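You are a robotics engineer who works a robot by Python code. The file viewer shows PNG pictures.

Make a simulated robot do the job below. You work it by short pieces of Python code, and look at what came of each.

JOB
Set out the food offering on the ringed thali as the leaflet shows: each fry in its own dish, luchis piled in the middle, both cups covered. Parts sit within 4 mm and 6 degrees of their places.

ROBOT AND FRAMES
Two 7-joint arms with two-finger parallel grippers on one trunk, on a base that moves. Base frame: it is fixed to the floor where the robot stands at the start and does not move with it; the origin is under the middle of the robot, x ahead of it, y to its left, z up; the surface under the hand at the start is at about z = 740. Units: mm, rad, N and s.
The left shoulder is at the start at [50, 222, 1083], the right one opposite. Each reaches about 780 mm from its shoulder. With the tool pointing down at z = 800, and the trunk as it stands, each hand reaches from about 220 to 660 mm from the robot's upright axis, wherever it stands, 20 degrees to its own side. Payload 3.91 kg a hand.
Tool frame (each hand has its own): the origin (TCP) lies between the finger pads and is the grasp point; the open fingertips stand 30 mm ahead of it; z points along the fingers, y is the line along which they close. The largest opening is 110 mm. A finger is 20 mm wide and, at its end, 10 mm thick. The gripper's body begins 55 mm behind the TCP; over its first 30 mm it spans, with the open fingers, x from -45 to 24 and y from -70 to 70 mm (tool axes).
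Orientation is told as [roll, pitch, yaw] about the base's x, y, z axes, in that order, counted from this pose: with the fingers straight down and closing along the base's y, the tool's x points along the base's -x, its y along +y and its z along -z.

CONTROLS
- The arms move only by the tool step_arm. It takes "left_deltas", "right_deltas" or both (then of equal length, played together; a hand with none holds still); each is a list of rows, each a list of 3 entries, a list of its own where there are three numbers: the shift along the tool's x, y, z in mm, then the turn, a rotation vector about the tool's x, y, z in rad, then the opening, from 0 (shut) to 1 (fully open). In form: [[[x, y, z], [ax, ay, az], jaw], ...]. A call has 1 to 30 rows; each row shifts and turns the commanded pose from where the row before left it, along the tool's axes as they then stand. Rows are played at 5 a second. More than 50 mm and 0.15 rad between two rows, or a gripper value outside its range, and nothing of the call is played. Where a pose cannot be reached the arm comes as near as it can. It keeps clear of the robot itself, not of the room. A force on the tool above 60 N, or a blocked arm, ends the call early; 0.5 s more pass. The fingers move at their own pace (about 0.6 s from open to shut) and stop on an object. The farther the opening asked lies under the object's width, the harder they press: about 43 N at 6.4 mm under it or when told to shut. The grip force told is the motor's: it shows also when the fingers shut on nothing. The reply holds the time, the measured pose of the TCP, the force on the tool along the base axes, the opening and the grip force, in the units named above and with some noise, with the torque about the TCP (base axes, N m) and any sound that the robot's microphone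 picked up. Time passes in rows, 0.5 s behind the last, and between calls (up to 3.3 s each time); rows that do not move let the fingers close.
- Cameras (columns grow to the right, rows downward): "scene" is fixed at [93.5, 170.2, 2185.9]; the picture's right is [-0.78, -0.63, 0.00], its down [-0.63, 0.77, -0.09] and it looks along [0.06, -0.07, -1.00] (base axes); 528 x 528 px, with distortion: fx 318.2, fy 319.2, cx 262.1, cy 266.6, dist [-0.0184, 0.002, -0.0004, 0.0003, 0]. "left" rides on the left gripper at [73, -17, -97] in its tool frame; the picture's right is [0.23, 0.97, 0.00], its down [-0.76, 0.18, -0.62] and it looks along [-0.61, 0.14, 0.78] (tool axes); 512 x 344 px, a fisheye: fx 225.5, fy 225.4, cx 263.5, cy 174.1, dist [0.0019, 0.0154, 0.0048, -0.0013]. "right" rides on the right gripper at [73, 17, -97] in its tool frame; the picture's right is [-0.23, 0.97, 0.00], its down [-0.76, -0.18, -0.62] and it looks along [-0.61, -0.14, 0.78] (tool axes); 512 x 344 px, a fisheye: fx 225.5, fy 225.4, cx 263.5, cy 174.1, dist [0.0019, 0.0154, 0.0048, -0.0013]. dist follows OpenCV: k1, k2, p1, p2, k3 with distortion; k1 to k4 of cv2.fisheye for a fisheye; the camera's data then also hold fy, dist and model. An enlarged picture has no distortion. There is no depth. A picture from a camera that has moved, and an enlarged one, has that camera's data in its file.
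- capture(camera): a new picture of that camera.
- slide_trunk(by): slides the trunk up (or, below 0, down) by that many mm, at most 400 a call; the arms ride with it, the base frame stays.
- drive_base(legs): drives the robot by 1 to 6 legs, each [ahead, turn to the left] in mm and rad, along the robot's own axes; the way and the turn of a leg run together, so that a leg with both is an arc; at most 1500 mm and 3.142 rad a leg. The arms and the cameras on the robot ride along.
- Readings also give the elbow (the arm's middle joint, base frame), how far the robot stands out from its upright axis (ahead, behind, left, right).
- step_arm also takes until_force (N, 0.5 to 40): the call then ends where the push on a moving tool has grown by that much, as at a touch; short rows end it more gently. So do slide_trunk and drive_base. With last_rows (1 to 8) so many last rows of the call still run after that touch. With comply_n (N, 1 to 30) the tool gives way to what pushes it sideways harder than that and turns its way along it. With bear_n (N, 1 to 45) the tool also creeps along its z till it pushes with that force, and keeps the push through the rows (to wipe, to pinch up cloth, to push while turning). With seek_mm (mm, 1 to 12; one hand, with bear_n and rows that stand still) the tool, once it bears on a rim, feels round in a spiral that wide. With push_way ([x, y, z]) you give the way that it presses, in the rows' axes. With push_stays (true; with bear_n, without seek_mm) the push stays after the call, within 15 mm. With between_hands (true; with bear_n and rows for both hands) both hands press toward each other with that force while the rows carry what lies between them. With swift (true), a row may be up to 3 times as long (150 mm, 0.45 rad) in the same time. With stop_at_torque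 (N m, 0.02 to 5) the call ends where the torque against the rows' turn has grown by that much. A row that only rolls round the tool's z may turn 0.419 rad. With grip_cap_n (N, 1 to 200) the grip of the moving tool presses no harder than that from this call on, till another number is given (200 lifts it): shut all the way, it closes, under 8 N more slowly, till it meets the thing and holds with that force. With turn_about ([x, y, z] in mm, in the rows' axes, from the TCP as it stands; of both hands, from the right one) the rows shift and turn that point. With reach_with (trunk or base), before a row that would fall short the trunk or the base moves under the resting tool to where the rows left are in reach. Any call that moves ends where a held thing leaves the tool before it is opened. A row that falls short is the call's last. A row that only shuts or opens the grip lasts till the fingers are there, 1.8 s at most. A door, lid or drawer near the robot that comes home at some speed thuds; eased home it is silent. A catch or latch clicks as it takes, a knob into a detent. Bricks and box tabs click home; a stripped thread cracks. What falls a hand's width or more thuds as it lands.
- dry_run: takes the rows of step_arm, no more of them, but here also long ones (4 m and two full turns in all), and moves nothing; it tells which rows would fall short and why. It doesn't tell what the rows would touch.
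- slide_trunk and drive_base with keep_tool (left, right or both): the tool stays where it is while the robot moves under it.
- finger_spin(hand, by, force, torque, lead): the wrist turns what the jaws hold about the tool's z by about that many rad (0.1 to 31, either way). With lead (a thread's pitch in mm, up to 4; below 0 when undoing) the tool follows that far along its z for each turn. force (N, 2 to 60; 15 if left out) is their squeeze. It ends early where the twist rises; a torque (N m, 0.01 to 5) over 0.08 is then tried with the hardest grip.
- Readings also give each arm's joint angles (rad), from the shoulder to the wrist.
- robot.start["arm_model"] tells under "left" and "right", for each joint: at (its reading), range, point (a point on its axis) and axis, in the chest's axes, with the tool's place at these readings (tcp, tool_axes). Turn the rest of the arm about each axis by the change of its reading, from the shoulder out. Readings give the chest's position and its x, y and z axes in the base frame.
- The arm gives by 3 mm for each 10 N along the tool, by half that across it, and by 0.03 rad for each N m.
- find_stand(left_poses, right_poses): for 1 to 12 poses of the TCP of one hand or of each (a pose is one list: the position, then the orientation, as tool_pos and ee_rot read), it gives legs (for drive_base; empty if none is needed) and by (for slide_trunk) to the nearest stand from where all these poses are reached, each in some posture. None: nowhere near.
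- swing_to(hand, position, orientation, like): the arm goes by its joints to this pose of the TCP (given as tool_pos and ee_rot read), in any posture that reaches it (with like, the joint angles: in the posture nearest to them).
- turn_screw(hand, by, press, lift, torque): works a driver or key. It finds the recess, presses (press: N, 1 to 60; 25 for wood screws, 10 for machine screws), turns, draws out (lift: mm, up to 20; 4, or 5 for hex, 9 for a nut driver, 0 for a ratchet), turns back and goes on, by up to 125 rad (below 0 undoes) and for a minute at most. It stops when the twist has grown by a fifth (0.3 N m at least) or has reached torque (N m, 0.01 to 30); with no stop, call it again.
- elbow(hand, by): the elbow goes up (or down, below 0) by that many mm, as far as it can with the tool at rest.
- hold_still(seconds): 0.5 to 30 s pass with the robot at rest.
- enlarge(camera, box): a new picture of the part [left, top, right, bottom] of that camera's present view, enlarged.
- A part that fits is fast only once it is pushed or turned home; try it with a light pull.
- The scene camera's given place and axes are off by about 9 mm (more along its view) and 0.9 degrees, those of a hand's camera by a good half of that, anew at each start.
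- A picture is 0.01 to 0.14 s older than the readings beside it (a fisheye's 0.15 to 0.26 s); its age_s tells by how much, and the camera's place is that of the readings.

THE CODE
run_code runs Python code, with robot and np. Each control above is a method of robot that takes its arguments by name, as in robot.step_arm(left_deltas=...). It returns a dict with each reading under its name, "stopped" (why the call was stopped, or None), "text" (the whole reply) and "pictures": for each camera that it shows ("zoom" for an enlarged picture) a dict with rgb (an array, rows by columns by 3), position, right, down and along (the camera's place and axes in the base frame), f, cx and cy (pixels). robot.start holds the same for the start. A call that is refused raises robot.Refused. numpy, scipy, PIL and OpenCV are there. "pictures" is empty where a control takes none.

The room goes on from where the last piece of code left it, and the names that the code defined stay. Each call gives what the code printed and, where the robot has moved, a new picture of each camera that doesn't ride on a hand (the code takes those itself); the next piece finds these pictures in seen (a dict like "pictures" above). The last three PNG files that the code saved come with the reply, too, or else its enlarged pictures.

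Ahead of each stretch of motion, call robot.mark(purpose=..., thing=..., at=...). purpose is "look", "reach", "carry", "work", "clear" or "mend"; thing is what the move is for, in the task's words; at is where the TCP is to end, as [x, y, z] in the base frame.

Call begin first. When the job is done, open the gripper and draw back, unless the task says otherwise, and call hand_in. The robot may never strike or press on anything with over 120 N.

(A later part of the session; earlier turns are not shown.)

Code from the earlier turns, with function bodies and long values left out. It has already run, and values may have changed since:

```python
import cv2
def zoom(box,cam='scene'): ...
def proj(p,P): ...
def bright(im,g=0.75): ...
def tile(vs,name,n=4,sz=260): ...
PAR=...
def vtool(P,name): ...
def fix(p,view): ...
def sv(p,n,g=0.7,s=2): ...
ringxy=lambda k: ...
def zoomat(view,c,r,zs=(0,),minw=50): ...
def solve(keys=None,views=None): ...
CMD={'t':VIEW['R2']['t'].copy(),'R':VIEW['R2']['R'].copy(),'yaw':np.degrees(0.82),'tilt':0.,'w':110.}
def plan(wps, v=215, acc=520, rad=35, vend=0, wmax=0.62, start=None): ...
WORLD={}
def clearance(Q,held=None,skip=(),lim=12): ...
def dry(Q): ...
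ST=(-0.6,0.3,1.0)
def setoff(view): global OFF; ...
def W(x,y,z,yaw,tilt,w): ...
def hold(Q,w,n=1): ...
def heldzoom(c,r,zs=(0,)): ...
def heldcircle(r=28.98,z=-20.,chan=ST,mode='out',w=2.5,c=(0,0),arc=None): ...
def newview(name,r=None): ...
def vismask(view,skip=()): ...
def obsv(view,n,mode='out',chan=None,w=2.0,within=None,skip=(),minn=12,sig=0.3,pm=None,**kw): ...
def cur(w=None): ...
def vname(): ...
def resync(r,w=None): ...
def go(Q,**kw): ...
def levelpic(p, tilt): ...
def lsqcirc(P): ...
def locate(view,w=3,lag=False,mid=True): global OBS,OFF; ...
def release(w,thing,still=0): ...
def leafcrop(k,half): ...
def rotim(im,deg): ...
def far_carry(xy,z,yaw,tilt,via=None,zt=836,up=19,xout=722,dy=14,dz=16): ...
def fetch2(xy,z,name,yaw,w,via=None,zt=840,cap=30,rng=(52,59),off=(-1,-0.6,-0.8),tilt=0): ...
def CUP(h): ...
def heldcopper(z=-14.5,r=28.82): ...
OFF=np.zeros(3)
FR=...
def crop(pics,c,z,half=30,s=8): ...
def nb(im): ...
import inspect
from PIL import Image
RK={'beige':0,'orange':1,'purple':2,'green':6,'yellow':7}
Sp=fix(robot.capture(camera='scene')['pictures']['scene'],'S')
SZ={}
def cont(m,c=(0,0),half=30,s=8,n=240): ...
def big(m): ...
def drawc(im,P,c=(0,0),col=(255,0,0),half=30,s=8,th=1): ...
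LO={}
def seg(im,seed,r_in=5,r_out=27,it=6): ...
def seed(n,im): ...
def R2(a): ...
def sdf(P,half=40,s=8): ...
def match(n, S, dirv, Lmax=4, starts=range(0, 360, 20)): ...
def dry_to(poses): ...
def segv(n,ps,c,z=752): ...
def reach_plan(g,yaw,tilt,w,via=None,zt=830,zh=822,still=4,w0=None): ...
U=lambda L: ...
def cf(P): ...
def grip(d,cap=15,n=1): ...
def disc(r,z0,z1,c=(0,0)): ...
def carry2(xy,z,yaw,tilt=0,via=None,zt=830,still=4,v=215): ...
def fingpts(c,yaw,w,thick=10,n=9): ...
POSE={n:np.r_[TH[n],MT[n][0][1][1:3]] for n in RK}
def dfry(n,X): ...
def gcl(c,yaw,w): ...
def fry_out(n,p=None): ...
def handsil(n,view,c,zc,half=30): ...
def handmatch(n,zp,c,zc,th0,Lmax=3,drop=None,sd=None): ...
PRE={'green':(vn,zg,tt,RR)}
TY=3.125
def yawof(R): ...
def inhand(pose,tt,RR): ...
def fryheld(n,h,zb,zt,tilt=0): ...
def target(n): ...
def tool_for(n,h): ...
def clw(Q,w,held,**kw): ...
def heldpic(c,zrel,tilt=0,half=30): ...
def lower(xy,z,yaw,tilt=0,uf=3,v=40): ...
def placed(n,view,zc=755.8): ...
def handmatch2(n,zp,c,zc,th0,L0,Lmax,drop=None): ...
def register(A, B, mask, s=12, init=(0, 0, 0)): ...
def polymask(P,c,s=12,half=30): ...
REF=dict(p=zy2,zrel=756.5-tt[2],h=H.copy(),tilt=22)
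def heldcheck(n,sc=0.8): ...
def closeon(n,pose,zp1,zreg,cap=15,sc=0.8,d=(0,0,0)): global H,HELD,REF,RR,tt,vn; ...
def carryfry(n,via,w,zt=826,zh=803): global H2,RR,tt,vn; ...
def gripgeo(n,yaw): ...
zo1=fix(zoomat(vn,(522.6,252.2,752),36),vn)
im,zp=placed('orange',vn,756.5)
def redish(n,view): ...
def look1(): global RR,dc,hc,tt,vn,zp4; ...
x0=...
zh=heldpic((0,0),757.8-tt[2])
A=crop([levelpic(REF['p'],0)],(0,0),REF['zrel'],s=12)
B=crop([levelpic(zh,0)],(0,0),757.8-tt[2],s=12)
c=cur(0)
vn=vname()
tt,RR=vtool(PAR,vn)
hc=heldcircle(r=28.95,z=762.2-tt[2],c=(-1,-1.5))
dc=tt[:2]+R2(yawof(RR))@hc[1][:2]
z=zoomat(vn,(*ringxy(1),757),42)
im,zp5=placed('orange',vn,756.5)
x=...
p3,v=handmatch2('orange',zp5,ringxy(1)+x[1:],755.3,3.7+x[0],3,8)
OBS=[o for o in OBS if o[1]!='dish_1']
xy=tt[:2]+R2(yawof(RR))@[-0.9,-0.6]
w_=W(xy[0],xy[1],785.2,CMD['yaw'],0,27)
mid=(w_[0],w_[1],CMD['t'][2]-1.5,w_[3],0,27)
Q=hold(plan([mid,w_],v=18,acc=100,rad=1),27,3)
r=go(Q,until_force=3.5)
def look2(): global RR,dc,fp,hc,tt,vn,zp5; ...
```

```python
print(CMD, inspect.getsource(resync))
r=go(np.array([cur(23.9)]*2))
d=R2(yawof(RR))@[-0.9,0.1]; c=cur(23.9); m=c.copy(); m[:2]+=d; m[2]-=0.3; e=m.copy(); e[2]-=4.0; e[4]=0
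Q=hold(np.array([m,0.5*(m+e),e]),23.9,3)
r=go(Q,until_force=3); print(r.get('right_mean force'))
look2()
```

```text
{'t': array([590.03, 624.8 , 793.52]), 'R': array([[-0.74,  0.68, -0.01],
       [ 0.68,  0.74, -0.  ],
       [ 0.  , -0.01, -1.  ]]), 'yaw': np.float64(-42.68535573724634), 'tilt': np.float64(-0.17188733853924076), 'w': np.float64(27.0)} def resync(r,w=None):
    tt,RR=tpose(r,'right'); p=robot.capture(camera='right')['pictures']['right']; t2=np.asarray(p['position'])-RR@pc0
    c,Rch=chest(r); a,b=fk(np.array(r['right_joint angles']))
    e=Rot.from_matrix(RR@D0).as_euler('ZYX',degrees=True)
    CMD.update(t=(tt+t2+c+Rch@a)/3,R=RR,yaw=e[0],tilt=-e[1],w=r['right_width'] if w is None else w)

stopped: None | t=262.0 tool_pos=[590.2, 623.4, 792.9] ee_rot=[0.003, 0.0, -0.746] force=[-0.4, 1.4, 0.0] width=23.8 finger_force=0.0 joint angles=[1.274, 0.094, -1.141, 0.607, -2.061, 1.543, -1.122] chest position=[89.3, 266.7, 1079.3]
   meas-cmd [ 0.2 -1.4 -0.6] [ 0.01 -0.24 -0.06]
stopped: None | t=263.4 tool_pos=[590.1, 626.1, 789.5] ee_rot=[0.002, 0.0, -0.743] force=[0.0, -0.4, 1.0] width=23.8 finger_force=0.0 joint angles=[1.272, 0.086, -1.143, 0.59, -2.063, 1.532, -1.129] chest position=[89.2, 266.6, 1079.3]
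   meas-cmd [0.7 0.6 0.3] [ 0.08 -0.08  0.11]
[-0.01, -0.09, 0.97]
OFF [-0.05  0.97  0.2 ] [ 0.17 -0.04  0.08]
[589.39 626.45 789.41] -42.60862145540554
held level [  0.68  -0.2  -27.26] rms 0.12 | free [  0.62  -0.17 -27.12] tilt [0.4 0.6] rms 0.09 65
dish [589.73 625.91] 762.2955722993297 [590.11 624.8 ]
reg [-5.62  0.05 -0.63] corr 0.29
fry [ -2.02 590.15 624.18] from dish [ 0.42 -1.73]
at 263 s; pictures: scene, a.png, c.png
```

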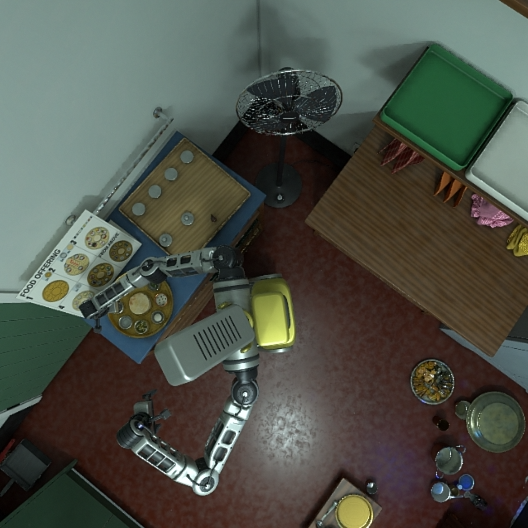

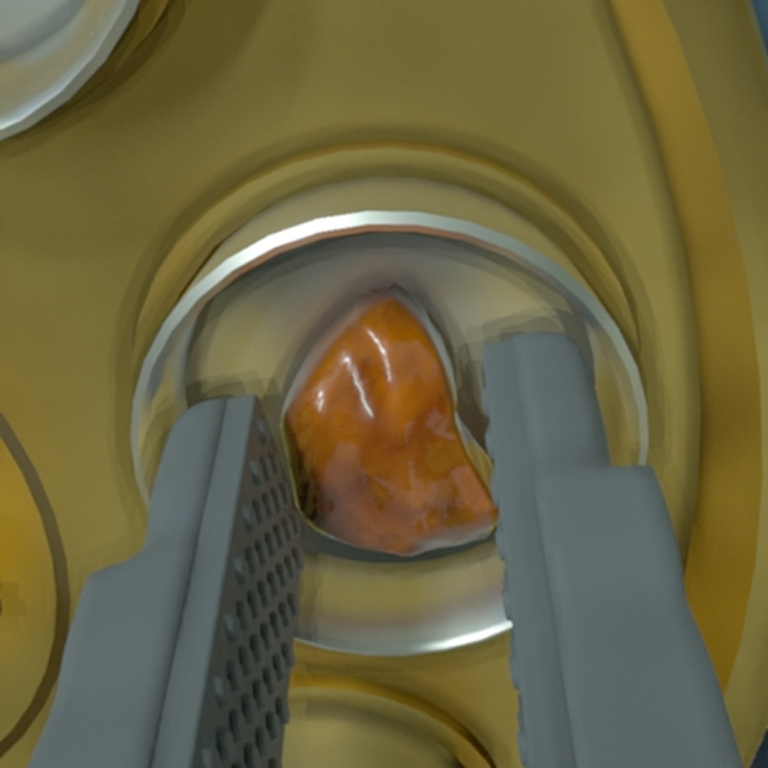

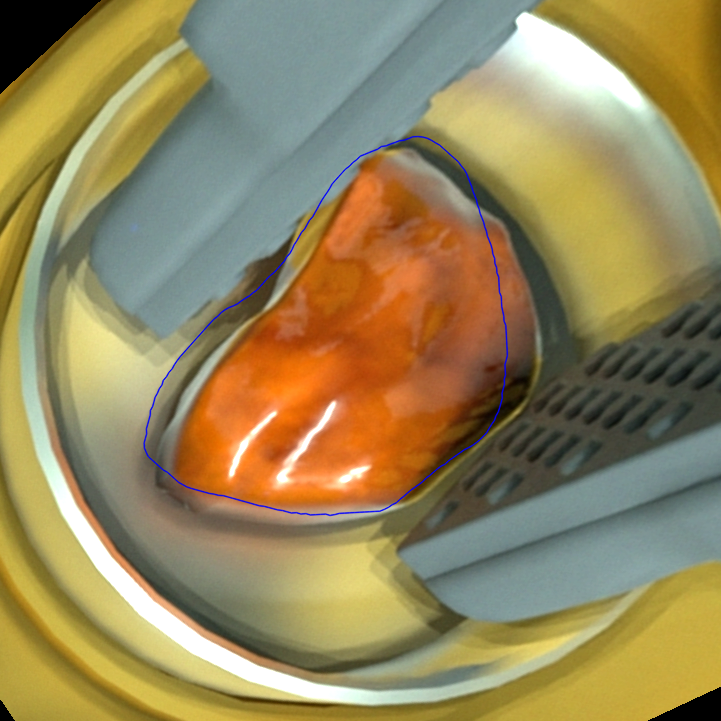

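```python
def orpose(init):
    x=register(crop([zp],(589.2,626.4),757.8,s=12),crop([zp5],ringxy(1),757.8,s=12),polymask(LO['orange']@R2(3.7).T*0.72,(0,0)),init=init)
    fp=np.r_[3.6+x[0],ringxy(1)+x[1:]]; print('fry',fp.round(2),'from dish',(fp[1:]-dc).round(2),'level',(R2(-yawof(RR))@(fp[1:]-tt[:2])).round(2)); return fp
fp=orpose((5,0,-2))
r=go(np.array([cur(20.6)]*3)); print(r.get('right_mean force'))
look2(); fp=orpose((3,1,-1))
```

```text
reg [ 7.05 -0.16 -2.24] corr 0.82
fry [ 10.65 589.95 622.56] from dish [ 0.22 -3.34] level [ 3.04 -2.48]
stopped: None | t=264.2 tool_pos=[590.0, 626.1, 789.3] ee_rot=[0.0, 0.0, -0.743] force=[-0.9, 0.1, 1.8] width=20.9 finger_force=0.1 joint angles=[1.272, 0.086, -1.143, 0.588, -2.063, 1.532, -1.129] chest position=[89.1, 266.6, 1079.3]
   meas-cmd [0.6 0.6 0.1] [0.   0.   0.11]
[-0.1, 0.12, 1.55]
OFF [-0.18  1.08  0.1 ] [ 0.12 -0.01  0.06]
[589.26 626.56 789.32] -42.62093454516353
held level [  0.8   -0.08 -27.15] rms 0.12 | free [  0.75  -0.06 -27.04] tilt [0.3 0.4] rms 0.1 65
dish [589.77 626.01] 762.2840860364947 [590.11 624.8 ]
reg [ 6.68  0.78 -0.87] corr 0.85
fry [ 10.28 590.89 623.93] from dish [ 1.11 -2.07]
reg [ 6.68  0.78 -0.87] corr 0.85
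fry [ 10.28 590.89 623.93] from dish [ 1.12 -2.07] level [ 2.98 -0.83]
at 264 s; pictures: scene, a.png, c.png
```

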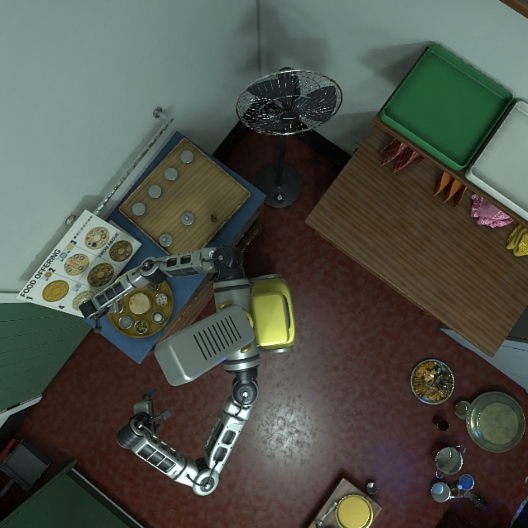

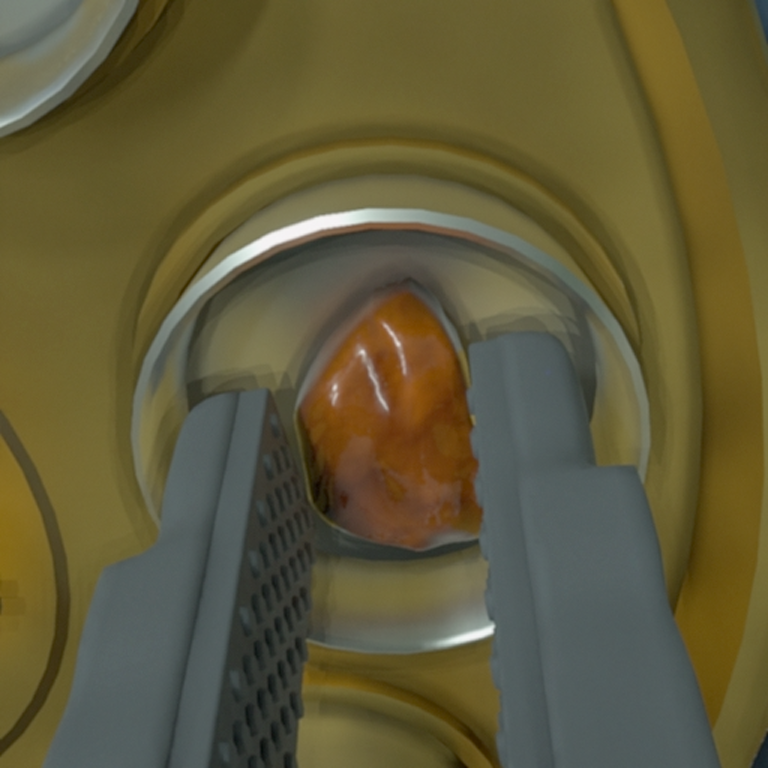

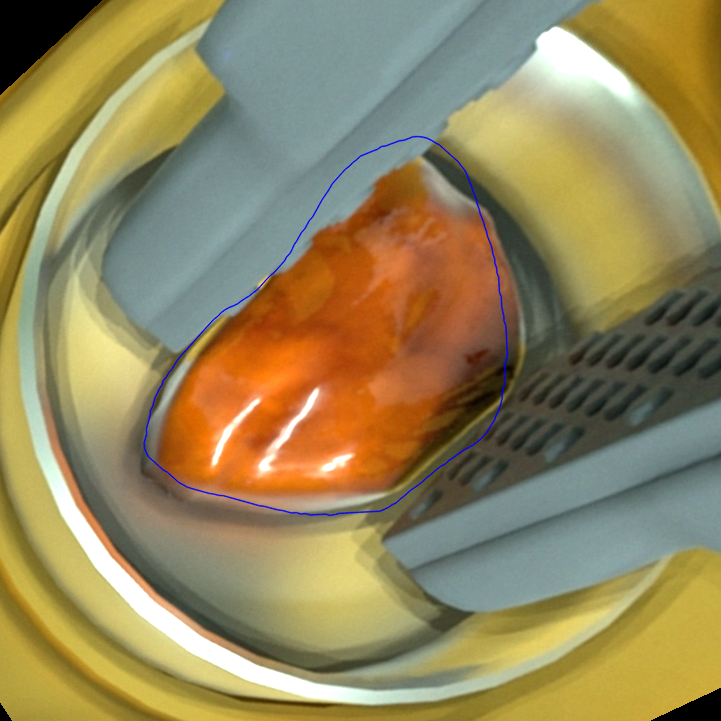

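```python
r=go(np.array([cur(24.6)]))
d=R2(yawof(RR))@[0.8,-0.1]; c=cur(24.6); m=c.copy(); m[:2]+=d; m[3]+=3; m[2]-=0.5; e=m.copy(); e[2]-=4.2; e[3]+=1
Q=hold(np.array([m,0.5*(m+e),e]),24.6,3)
r=go(Q,until_force=3.5); print(r.get('right_mean force'))
look2(); fp=orpose((6,1,-1))
```

```text
stopped: None | t=264.8 tool_pos=[589.9, 626.1, 789.3] ee_rot=[0.0, 0.0, -0.743] force=[-0.9, 0.2, 0.3] width=24.8 finger_force=0.1 joint angles=[1.272, 0.086, -1.143, 0.59, -2.063, 1.534, -1.129] chest position=[89.3, 266.7, 1079.3]
   meas-cmd [0.5 0.6 0.1] [0.   0.   0.11]
stopped: stopped in row 4 (right hand): the force on the tool changed by as much as was asked; the commanded pose now lies on the row's line, as far along as the tool got | t=266.0 tool_pos=[590.6, 624.0, 787.2] ee_rot=[0.001, 0.002, -0.684] force=[-0.5, -0.3, -0.4] width=24.6 finger_force=0.1 joint angles=[1.271, 0.089, -1.15, 0.59, -2.056, 1.529, -1.19] chest position=[89.3, 266.7, 1079.3]
   meas-cmd [ 0.6 -0.9  2.7] [ 0.12  0.05 -0.51]
RESYNC
None
OFF [ 0.28  0.67 -0.08] [ 0.02 -0.05  0.04]
[590.52 625.38 787.74] -39.1495165709934
held level [  0.78  -0.05 -25.73] rms 0.11 | free [  0.73  -0.02 -25.61] tilt [0.3 0.6] rms 0.08 62
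dish [591.07 624.9 ] 762.1239798597172 [590.11 624.8 ]
reg [ 9.49  1.78 -2.6 ] corr 0.87
fry [ 13.09 591.88 622.2 ] from dish [ 0.81 -2.7 ]
reg [ 9.49  1.78 -2.6 ] corr 0.87
fry [ 13.09 591.88 622.2 ] from dish [ 0.81 -2.7 ] level [ 3.07 -1.6 ]
at 266 s; pictures: scene, a.png, c.png
```

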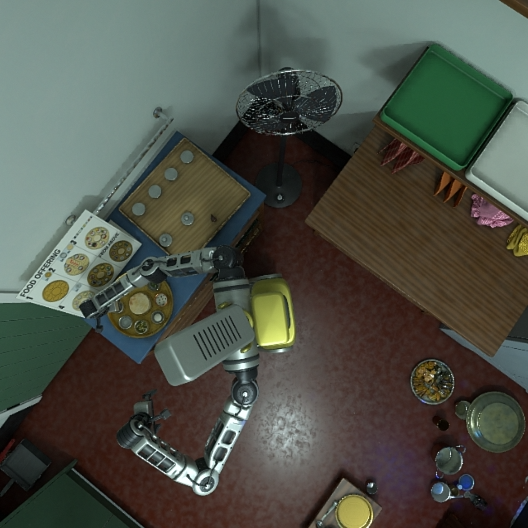

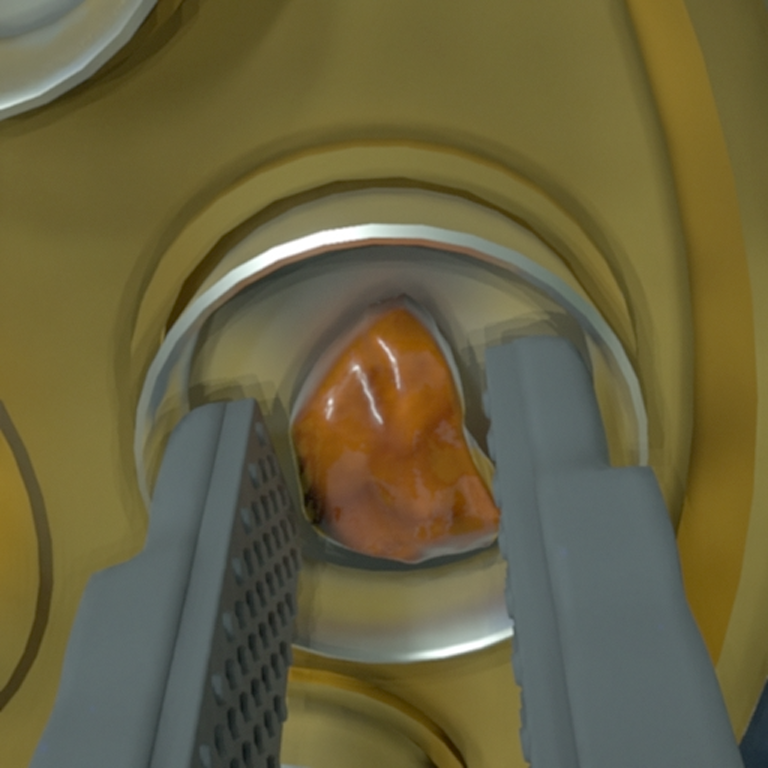

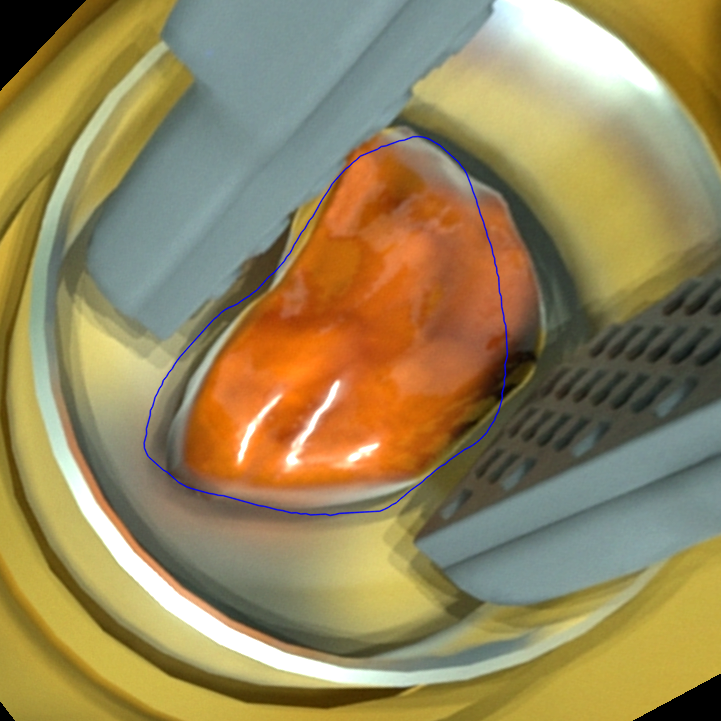

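```python
c=cur(24.6); e=c.copy(); e[:2]+=(-1.0,1.0); e[3]-=9.5; e[4]=0
Q=hold(np.array([c+(e-c)*u for u in (0.2,0.55,0.85,1)]),24.6,4); Q[:,5]=24.6
r=go(Q); print(r.get('right_mean force'))
look2(); fp=orpose((0,0,-1.5))
p3,v=handmatch2('orange',zp5,fp[1:],755.3,fp[0],3,8); Image.fromarray(cv2.resize(v,None,fx=1.5,fy=1.5)).save('/tmp/b.png')
```

```text
stopped: None | t=267.7 tool_pos=[588.3, 625.4, 788.5] ee_rot=[0.0, 0.001, -0.852] force=[-0.2, -0.4, -1.2] width=24.6 finger_force=0.1 joint angles=[1.271, 0.084, -1.143, 0.585, -2.063, 1.531, -1.025] chest position=[89.3, 266.7, 1079.3]
   meas-cmd [-0.9 -0.3  0.7] [ 0.04  0.04 -0.13]
[-0.08, -0.39, -0.36]
OFF [0.11 0.84 0.27] [ 0.1   0.03 -0.13]
[589.35 626.55 788.08] -48.818150802967416
held level [  0.75  -0.03 -25.6 ] rms 0.11 | free [  0.74  -0.02 -25.57] tilt [0.2 0.6] rms 0.09 62
dish [589.82 625.98] 762.5082847909745 [590.11 624.8 ]
reg [ 0.08  0.19 -1.66] corr 0.9
fry [  3.68 590.29 623.15] from dish [ 0.47 -2.83]
reg [ 0.09  0.19 -1.66] corr 0.9
fry [  3.69 590.29 623.15] from dish [ 0.47 -2.83] level [ 3.18 -1.54]
orange rms 0.65 [  2.4 590.4 622.9   4.1  -1.1]
at 268 s; pictures: scene, a.png, c.png, b.png
```

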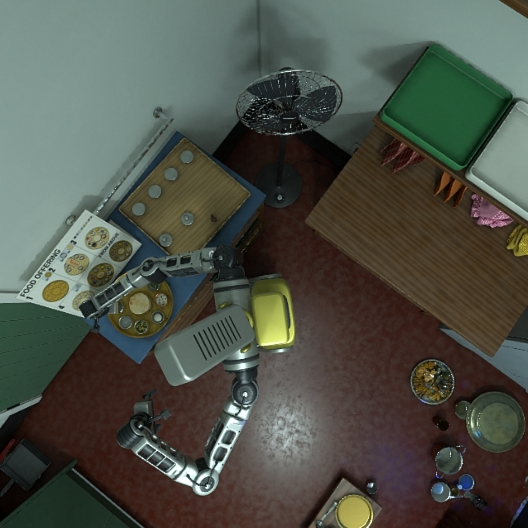

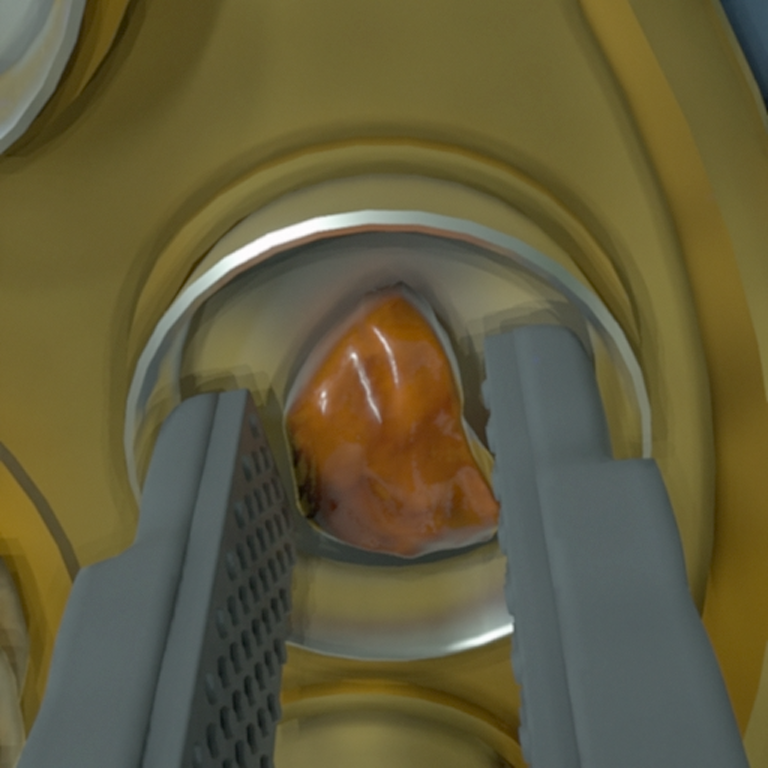

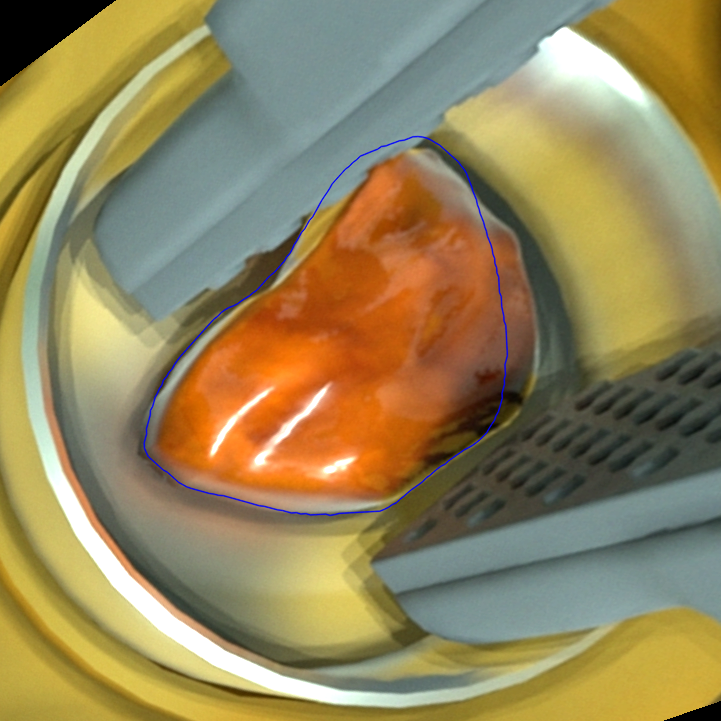

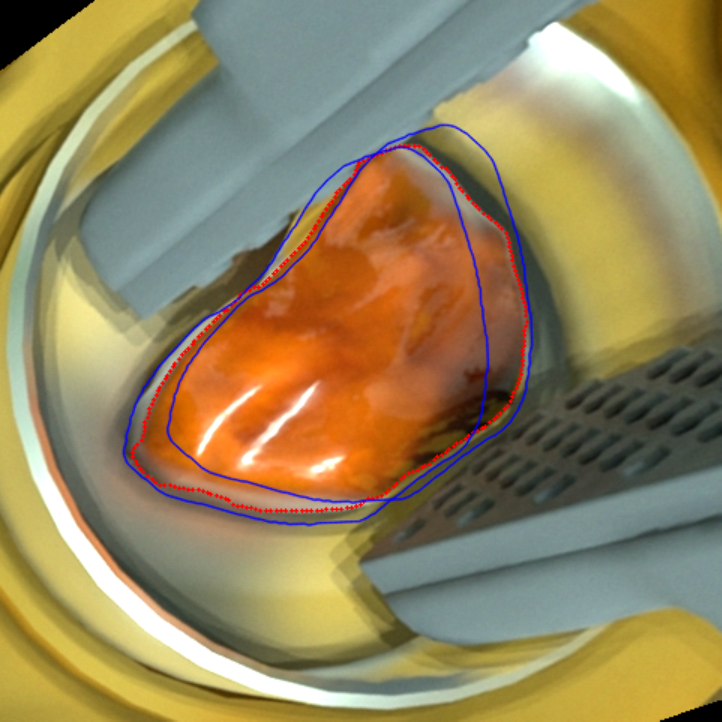

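```python
r=release(21.3,'dish with the orange fry',still=3); print(r.get('right_mean force'))
look2(); fp=orpose((0,0.5,-1))
z2=heldzoom((-10,22,-28),9); z3=heldzoom((-10,-22,-28),9); tile([bright(z2['rgb'],0.7),bright(z3['rgb'],0.7)],'/tmp/b.png',n=2,sz=500)
```

```text
stopped: None | t=269.4 tool_pos=[587.4, 625.1, 787.6] ee_rot=[0.0, 0.001, -0.852] force=[-0.1, 0.5, 1.5] width=20.3 finger_force=0.5 joint angles=[1.271, 0.084, -1.143, 0.588, -2.063, 1.532, -1.023] chest position=[89.2, 266.6, 1079.3]
   meas-cmd [-1.8 -0.6 -0.2] [ 0.04  0.04 -0.13]
[-0.2, -0.09, 1.08]
OFF [-0.19  0.71  0.71] [ 0.09 -0.01 -0.09]
[589.06 626.42 788.53] -48.784902086717906
held level [  0.91   0.16 -26.66] rms 0.1 | free [  0.84   0.18 -26.52] tilt [0.2 0.1] rms 0.09 66
dish [589.75 625.91] 762.0080439786341 [590.11 624.8 ]
reg [-3.28  0.35  0.12] corr 0.89
fry [  0.32 590.46 624.92] from dish [ 0.71 -0.98]
reg [-3.28  0.35  0.12] corr 0.89
fry [  0.32 590.46 624.92] from dish [ 0.71 -0.98] level [2.05 0.07]
at 269 s; pictures: scene, a.png, c.png, b.png
```

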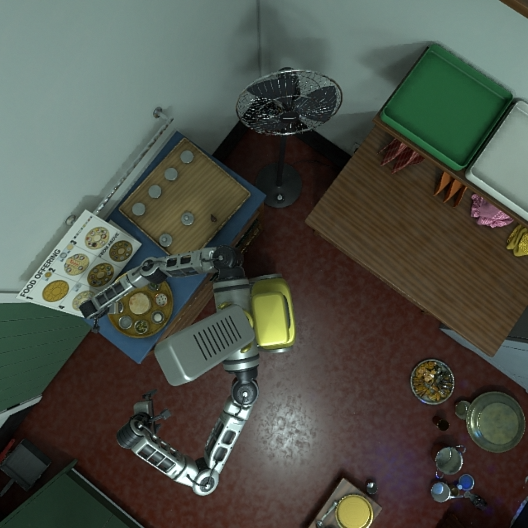

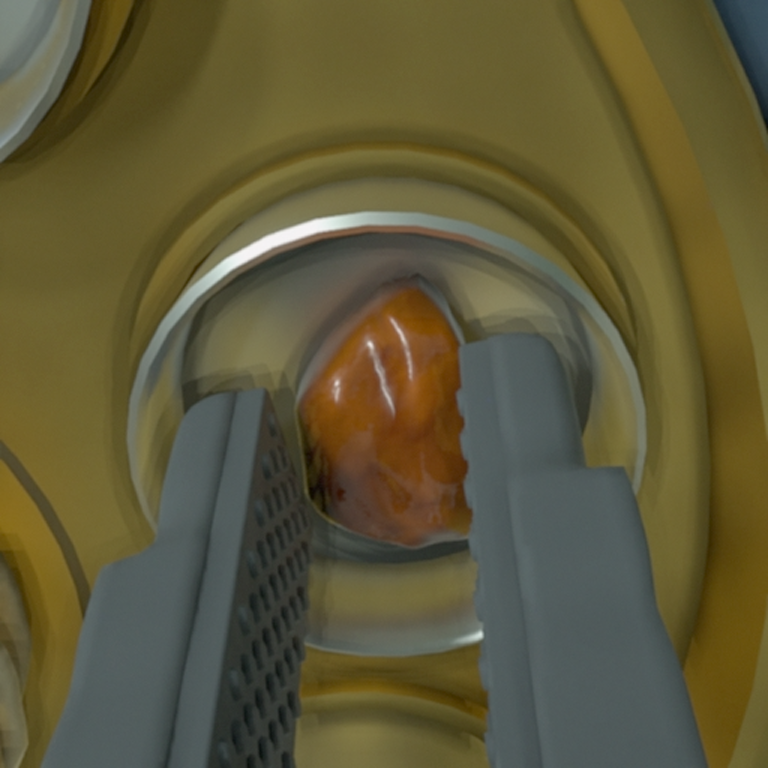

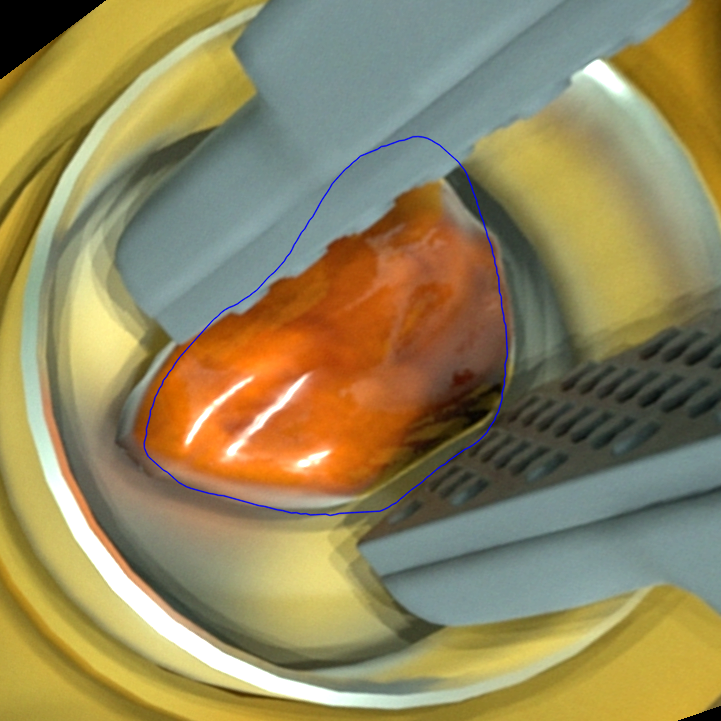

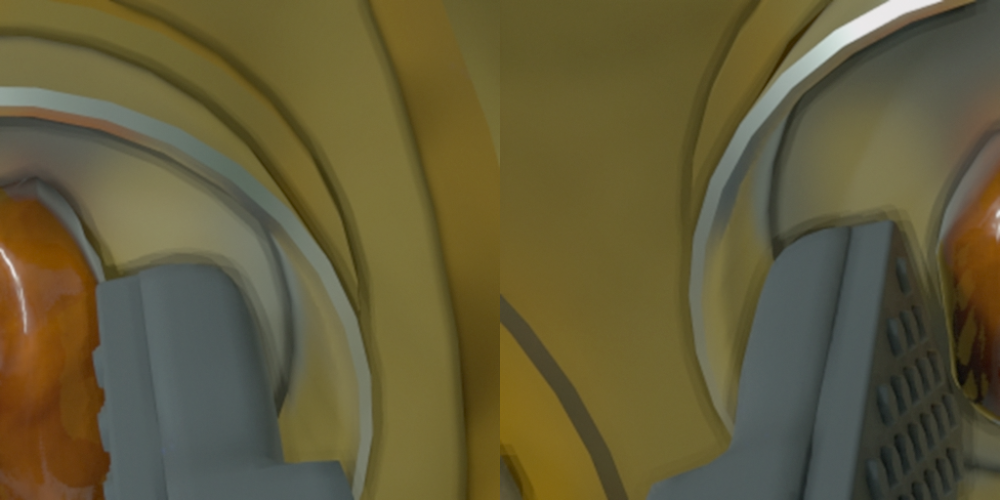

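```python
c=cur(21.3); e=c.copy(); e[3]+=3.3; u=e.copy(); u[2]+=4.3
Q=hold(np.array([0.5*(c+e),e,e,0.5*(e+u),u]),21.3,4); Q[:,5]=21.3
r=go(Q); print(r.get('right_mean force'))
look2(); fp=orpose((0,0.5,0))
p3,v=handmatch2('orange',zp5,fp[1:],755.3,fp[0],3,8); Image.fromarray(cv2.resize(v,None,fx=1.5,fy=1.5)).save('/tmp/b.png')
```

```text
stopped: None | t=271.3 tool_pos=[588.6, 625.1, 792.1] ee_rot=[0.001, 0.002, -0.791] force=[-0.4, 0.0, -0.6] width=21.2 finger_force=0.1 joint angles=[1.276, 0.091, -1.148, 0.602, -2.056, 1.539, -1.073] chest position=[89.3, 266.7, 1079.3]
   meas-cmd [-0.6 -0.6 -0. ] [0.12 0.04 0.07]
[-0.11, -0.01, 0.11]
OFF [-0.01  0.56  0.18] [ 0.11 -0.02  0.03]
[589.24 626.28 792.29] -45.36150646712894
held level [  0.46  -0.09 -30.38] rms 0.12 | free [  0.38  -0.05 -30.18] tilt [0.4 0.3] rms 0.1 66
dish [589.47 625.97] 762.1101412687163 [590.11 624.8 ]
reg [ 1.14  0.44 -0.2 ] corr 0.93
fry [  4.74 590.54 624.61] from dish [ 1.08 -1.36]
reg [ 1.14  0.44 -0.2 ] corr 0.93
fry [  4.74 590.54 624.61] from dish [ 1.08 -1.36] level [ 2.11 -0.24]
orange rms 0.71 [  2.4 589.6 625.    6.5  -1.7]
at 271 s; pictures: scene, a.png, c.png, b.png
```

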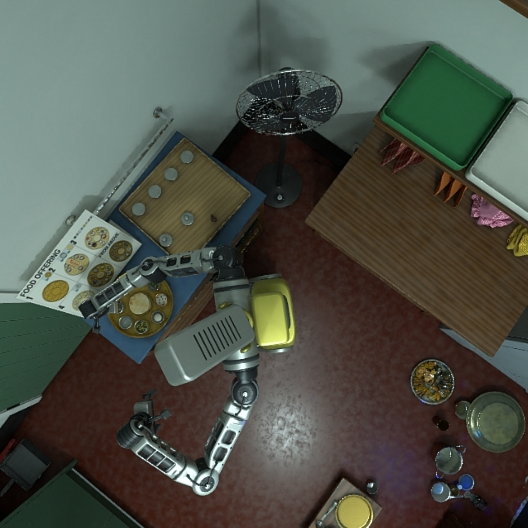

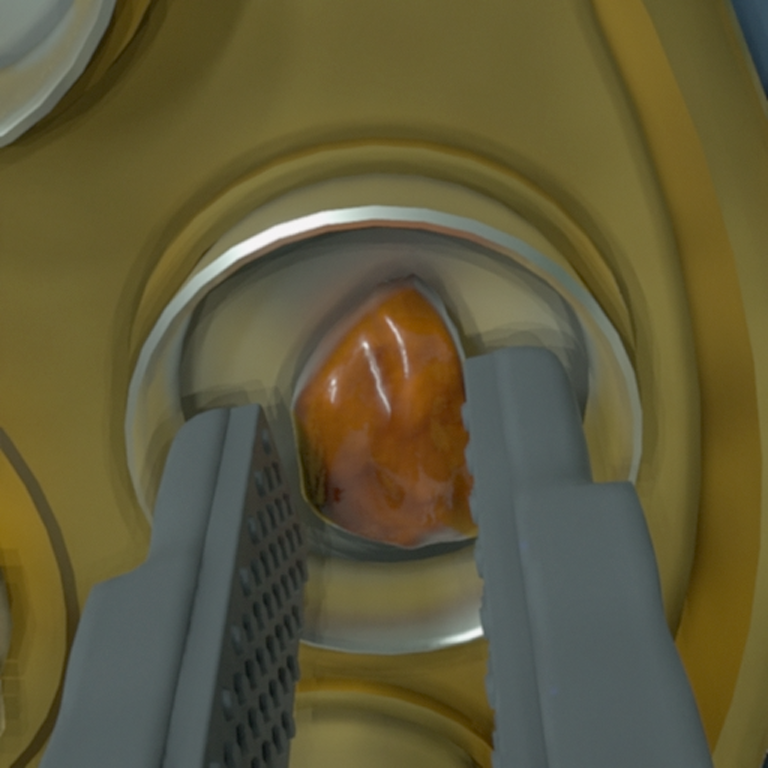

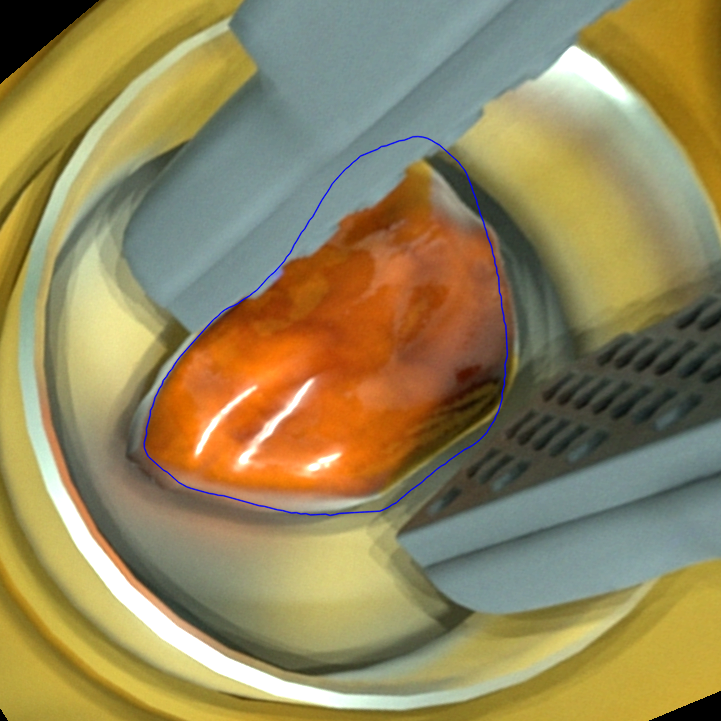

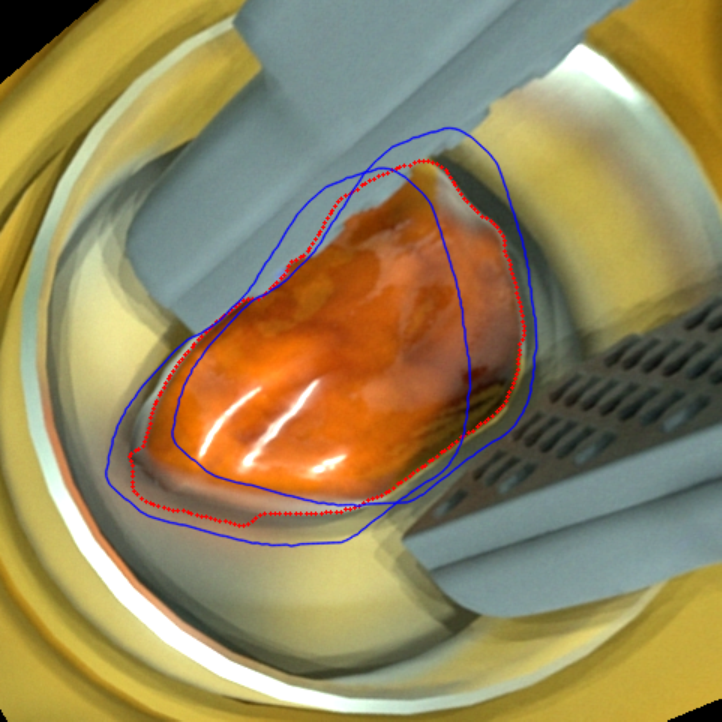

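```python
PAR['dish_1']=dc.copy(); WORLD['dish_1']=(*dc,29,762.5); HELD=None
yw=-2; gc=POSE['purple'][1:]+R2(yw)@[-4.5,3.1]; WORLD['purple']=(*gc,13,758)
g=np.r_[gc,778.8]-np.array([-0.3,0.6,-0.4])
c=cur(); wp=[(c[0],c[1],826,c[3],0,40),(540,190,824,-10,0,40),(g[0],g[1],816,yw,0,40),(*g,yw,0,40)]
Q=hold(plan(wp,rad=[18,90,20],acc=450),40,4); Q[:,5]=40; Q[:4,5]=21.3
cl=clearance(Q,skip=('dish_1',)); print(len(Q),cl,dry(Q),Q[:5].round(1))
assert all(v[0]>3 for v in cl.values()) and dry(Q).startswith('every row')
robot.mark(purpose='reach',thing='purple fry',at=[float(gc[0]),float(gc[1]),778.8])
r=go(Q)
vn=vname(); newview(vn); z=zoomat(vn,(512,43,755),45); sv(z,'/tmp/a.png',s=1.5); tt,RR=vtool(PAR,vn); print(tt,yawof(RR))
zp1=fix(zoomat(vn,(513,42,752),36),vn); PRE['purple']=(vn,zp1,tt,RR)
p2,v=handmatch2('purple',zp1,(513.8,41.9),751.5,-21,4,9); Image.fromarray(cv2.resize(v,None,fx=1.5,fy=1.5)).save('/tmp/b.png')
def thali_scene(names=('beige','orange','purple','green','yellow'),nav=4):
    vs=[]; out={}
    for n in names:
        c=ringxy(RK[n]); uv=proj(Sp,np.array([[*c,756.]]))[0]; b=[int(round(uv[0]))-9,int(round(uv[1]))-9,int(round(uv[0]))+9,int(round(uv[1]))+9]
        zs=[zoom(b) for i in range(nav)]; q=dict(zs[0]); q['rgb']=np.mean([k['rgb'] for k in zs],0).astype(np.uint8); q=fix(q,'S'); out[n]=q
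        vs.append(drawc(bright(crop([q],c,755.3),0.9).copy(),fry_out(n,np.r_[TY,c]),c,(0,0,255)))
    return out,vs
TS,vs=thali_scene(('beige','orange','green','yellow')); tile(vs,'/tmp/c.png',n=4,sz=481)
```

```text
23 {'purple': (6.4, 17), 'floor': (4.5, 22)} every row is in reach [[589.2 625.7 802.6 -45.4   0.   21.3]
 [588.6 620.1 822.5 -44.9   0.   21.3]
 [585.7 594.4 825.9 -42.8   0.   21.3]
 [581.2 554.2 825.7 -39.6   0.   21.3]
 [576.5 512.6 825.5 -36.2   0.   40. ]]
stopped: None | t=276.0 tool_pos=[509.0, 43.8, 779.2] ee_rot=[-0.001, 0.002, -0.033] force=[-0.2, -0.8, 0.0] width=40.0 finger_force=0.0 joint angles=[0.653, 2.189, -1.597, 2.321, -1.761, 0.648, -2.068] chest position=[87.9, 266.1, 1077.4]
   meas-cmd [-0.7 -0.8  0. ] [-0.05  0.12  0.11]
[509.31  44.49 779.2 ] -1.985616761486824
purple rms 0.67 [-23.3 514.6  42.3   4.2  -0.9]
at 276 s; pictures: scene, a.png, b.png, c.png
```

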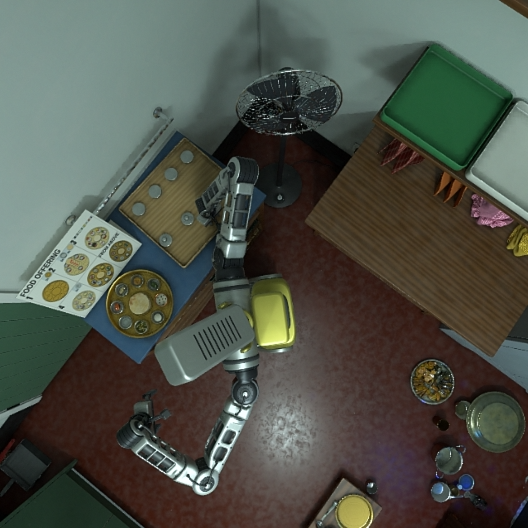

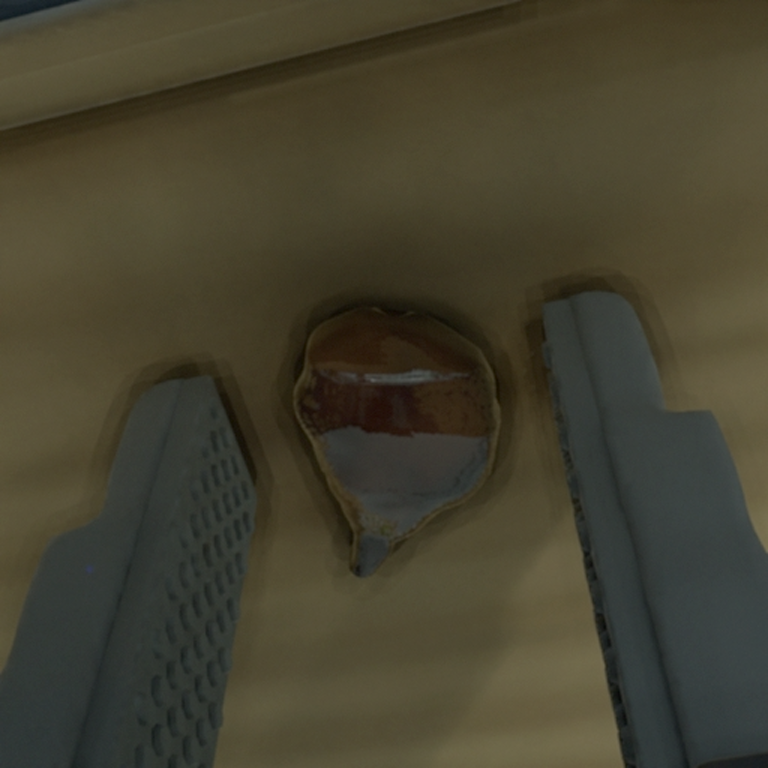

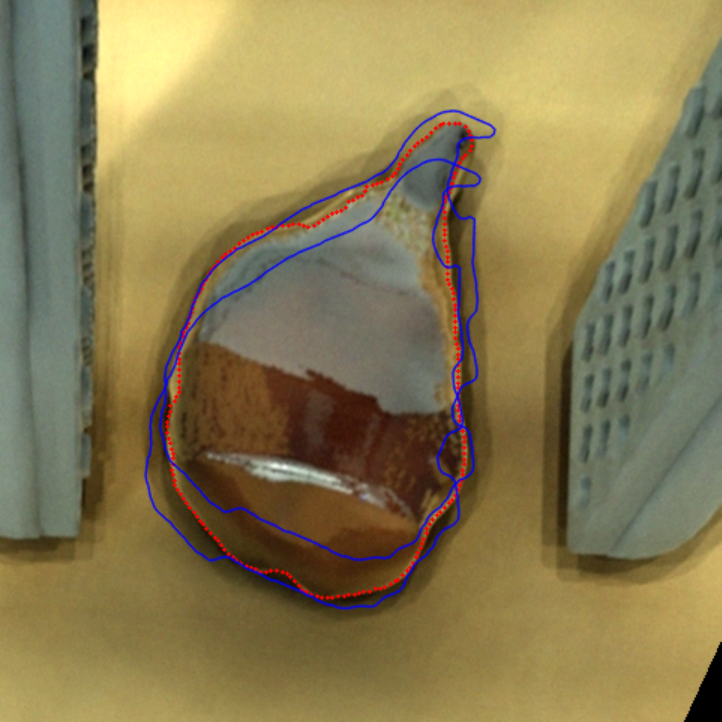

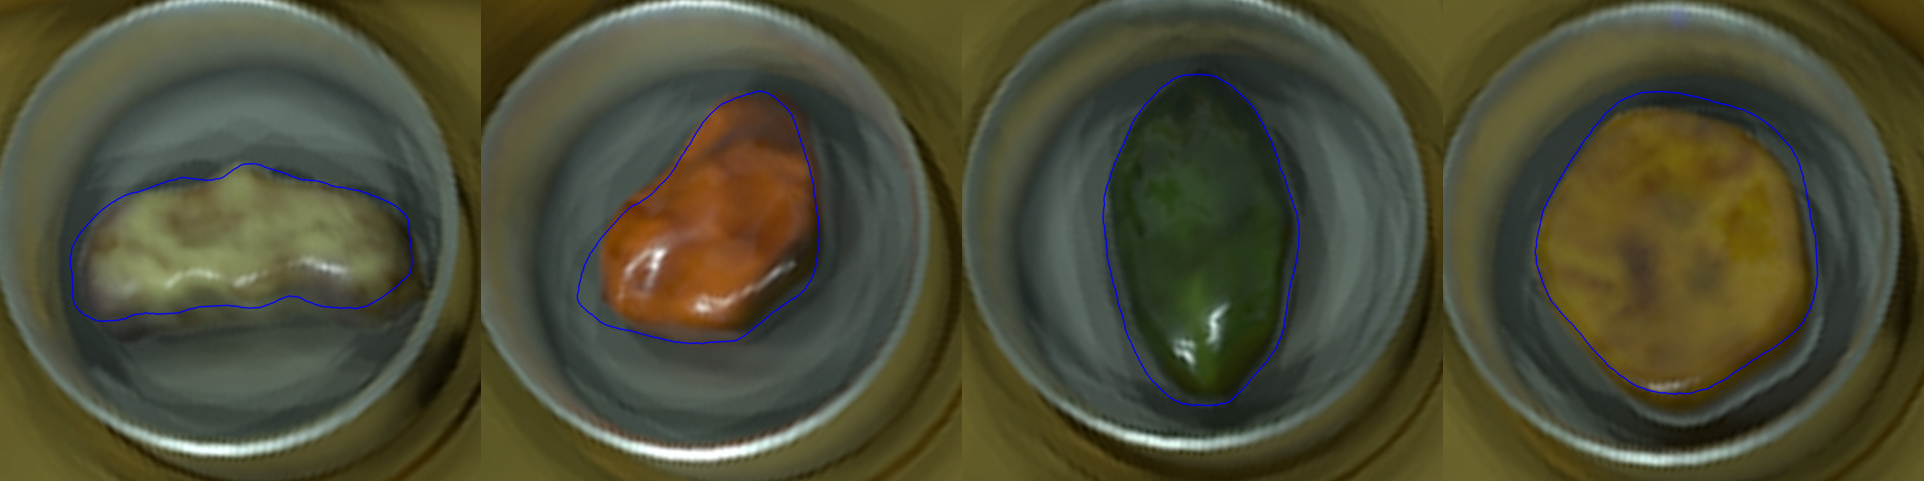

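```python
L2=cv2.resize(leafcrop(2,30),(961,961),interpolation=cv2.INTER_CUBIC); L2=np.clip((L2.astype(float)-20)*1.5,0,255).astype(np.uint8)
vs=[L2]
for ps,zc in (([SZ['purple']],753),(FR['purple'][1][4],753),([zp1],753)):
    vs.append(rotim(nb(crop(ps,(514,42.2),zc,s=16)),22.3))
for v in vs:
    for k in range(0,961,80): cv2.line(v,(k,0),(k,960),(0,255,255),1); cv2.line(v,(0,k),(960,k),(0,255,255),1)
tile(vs,'/tmp/a.png',n=2,sz=900)
```

```text
at 276 s; pictures: a.png
```

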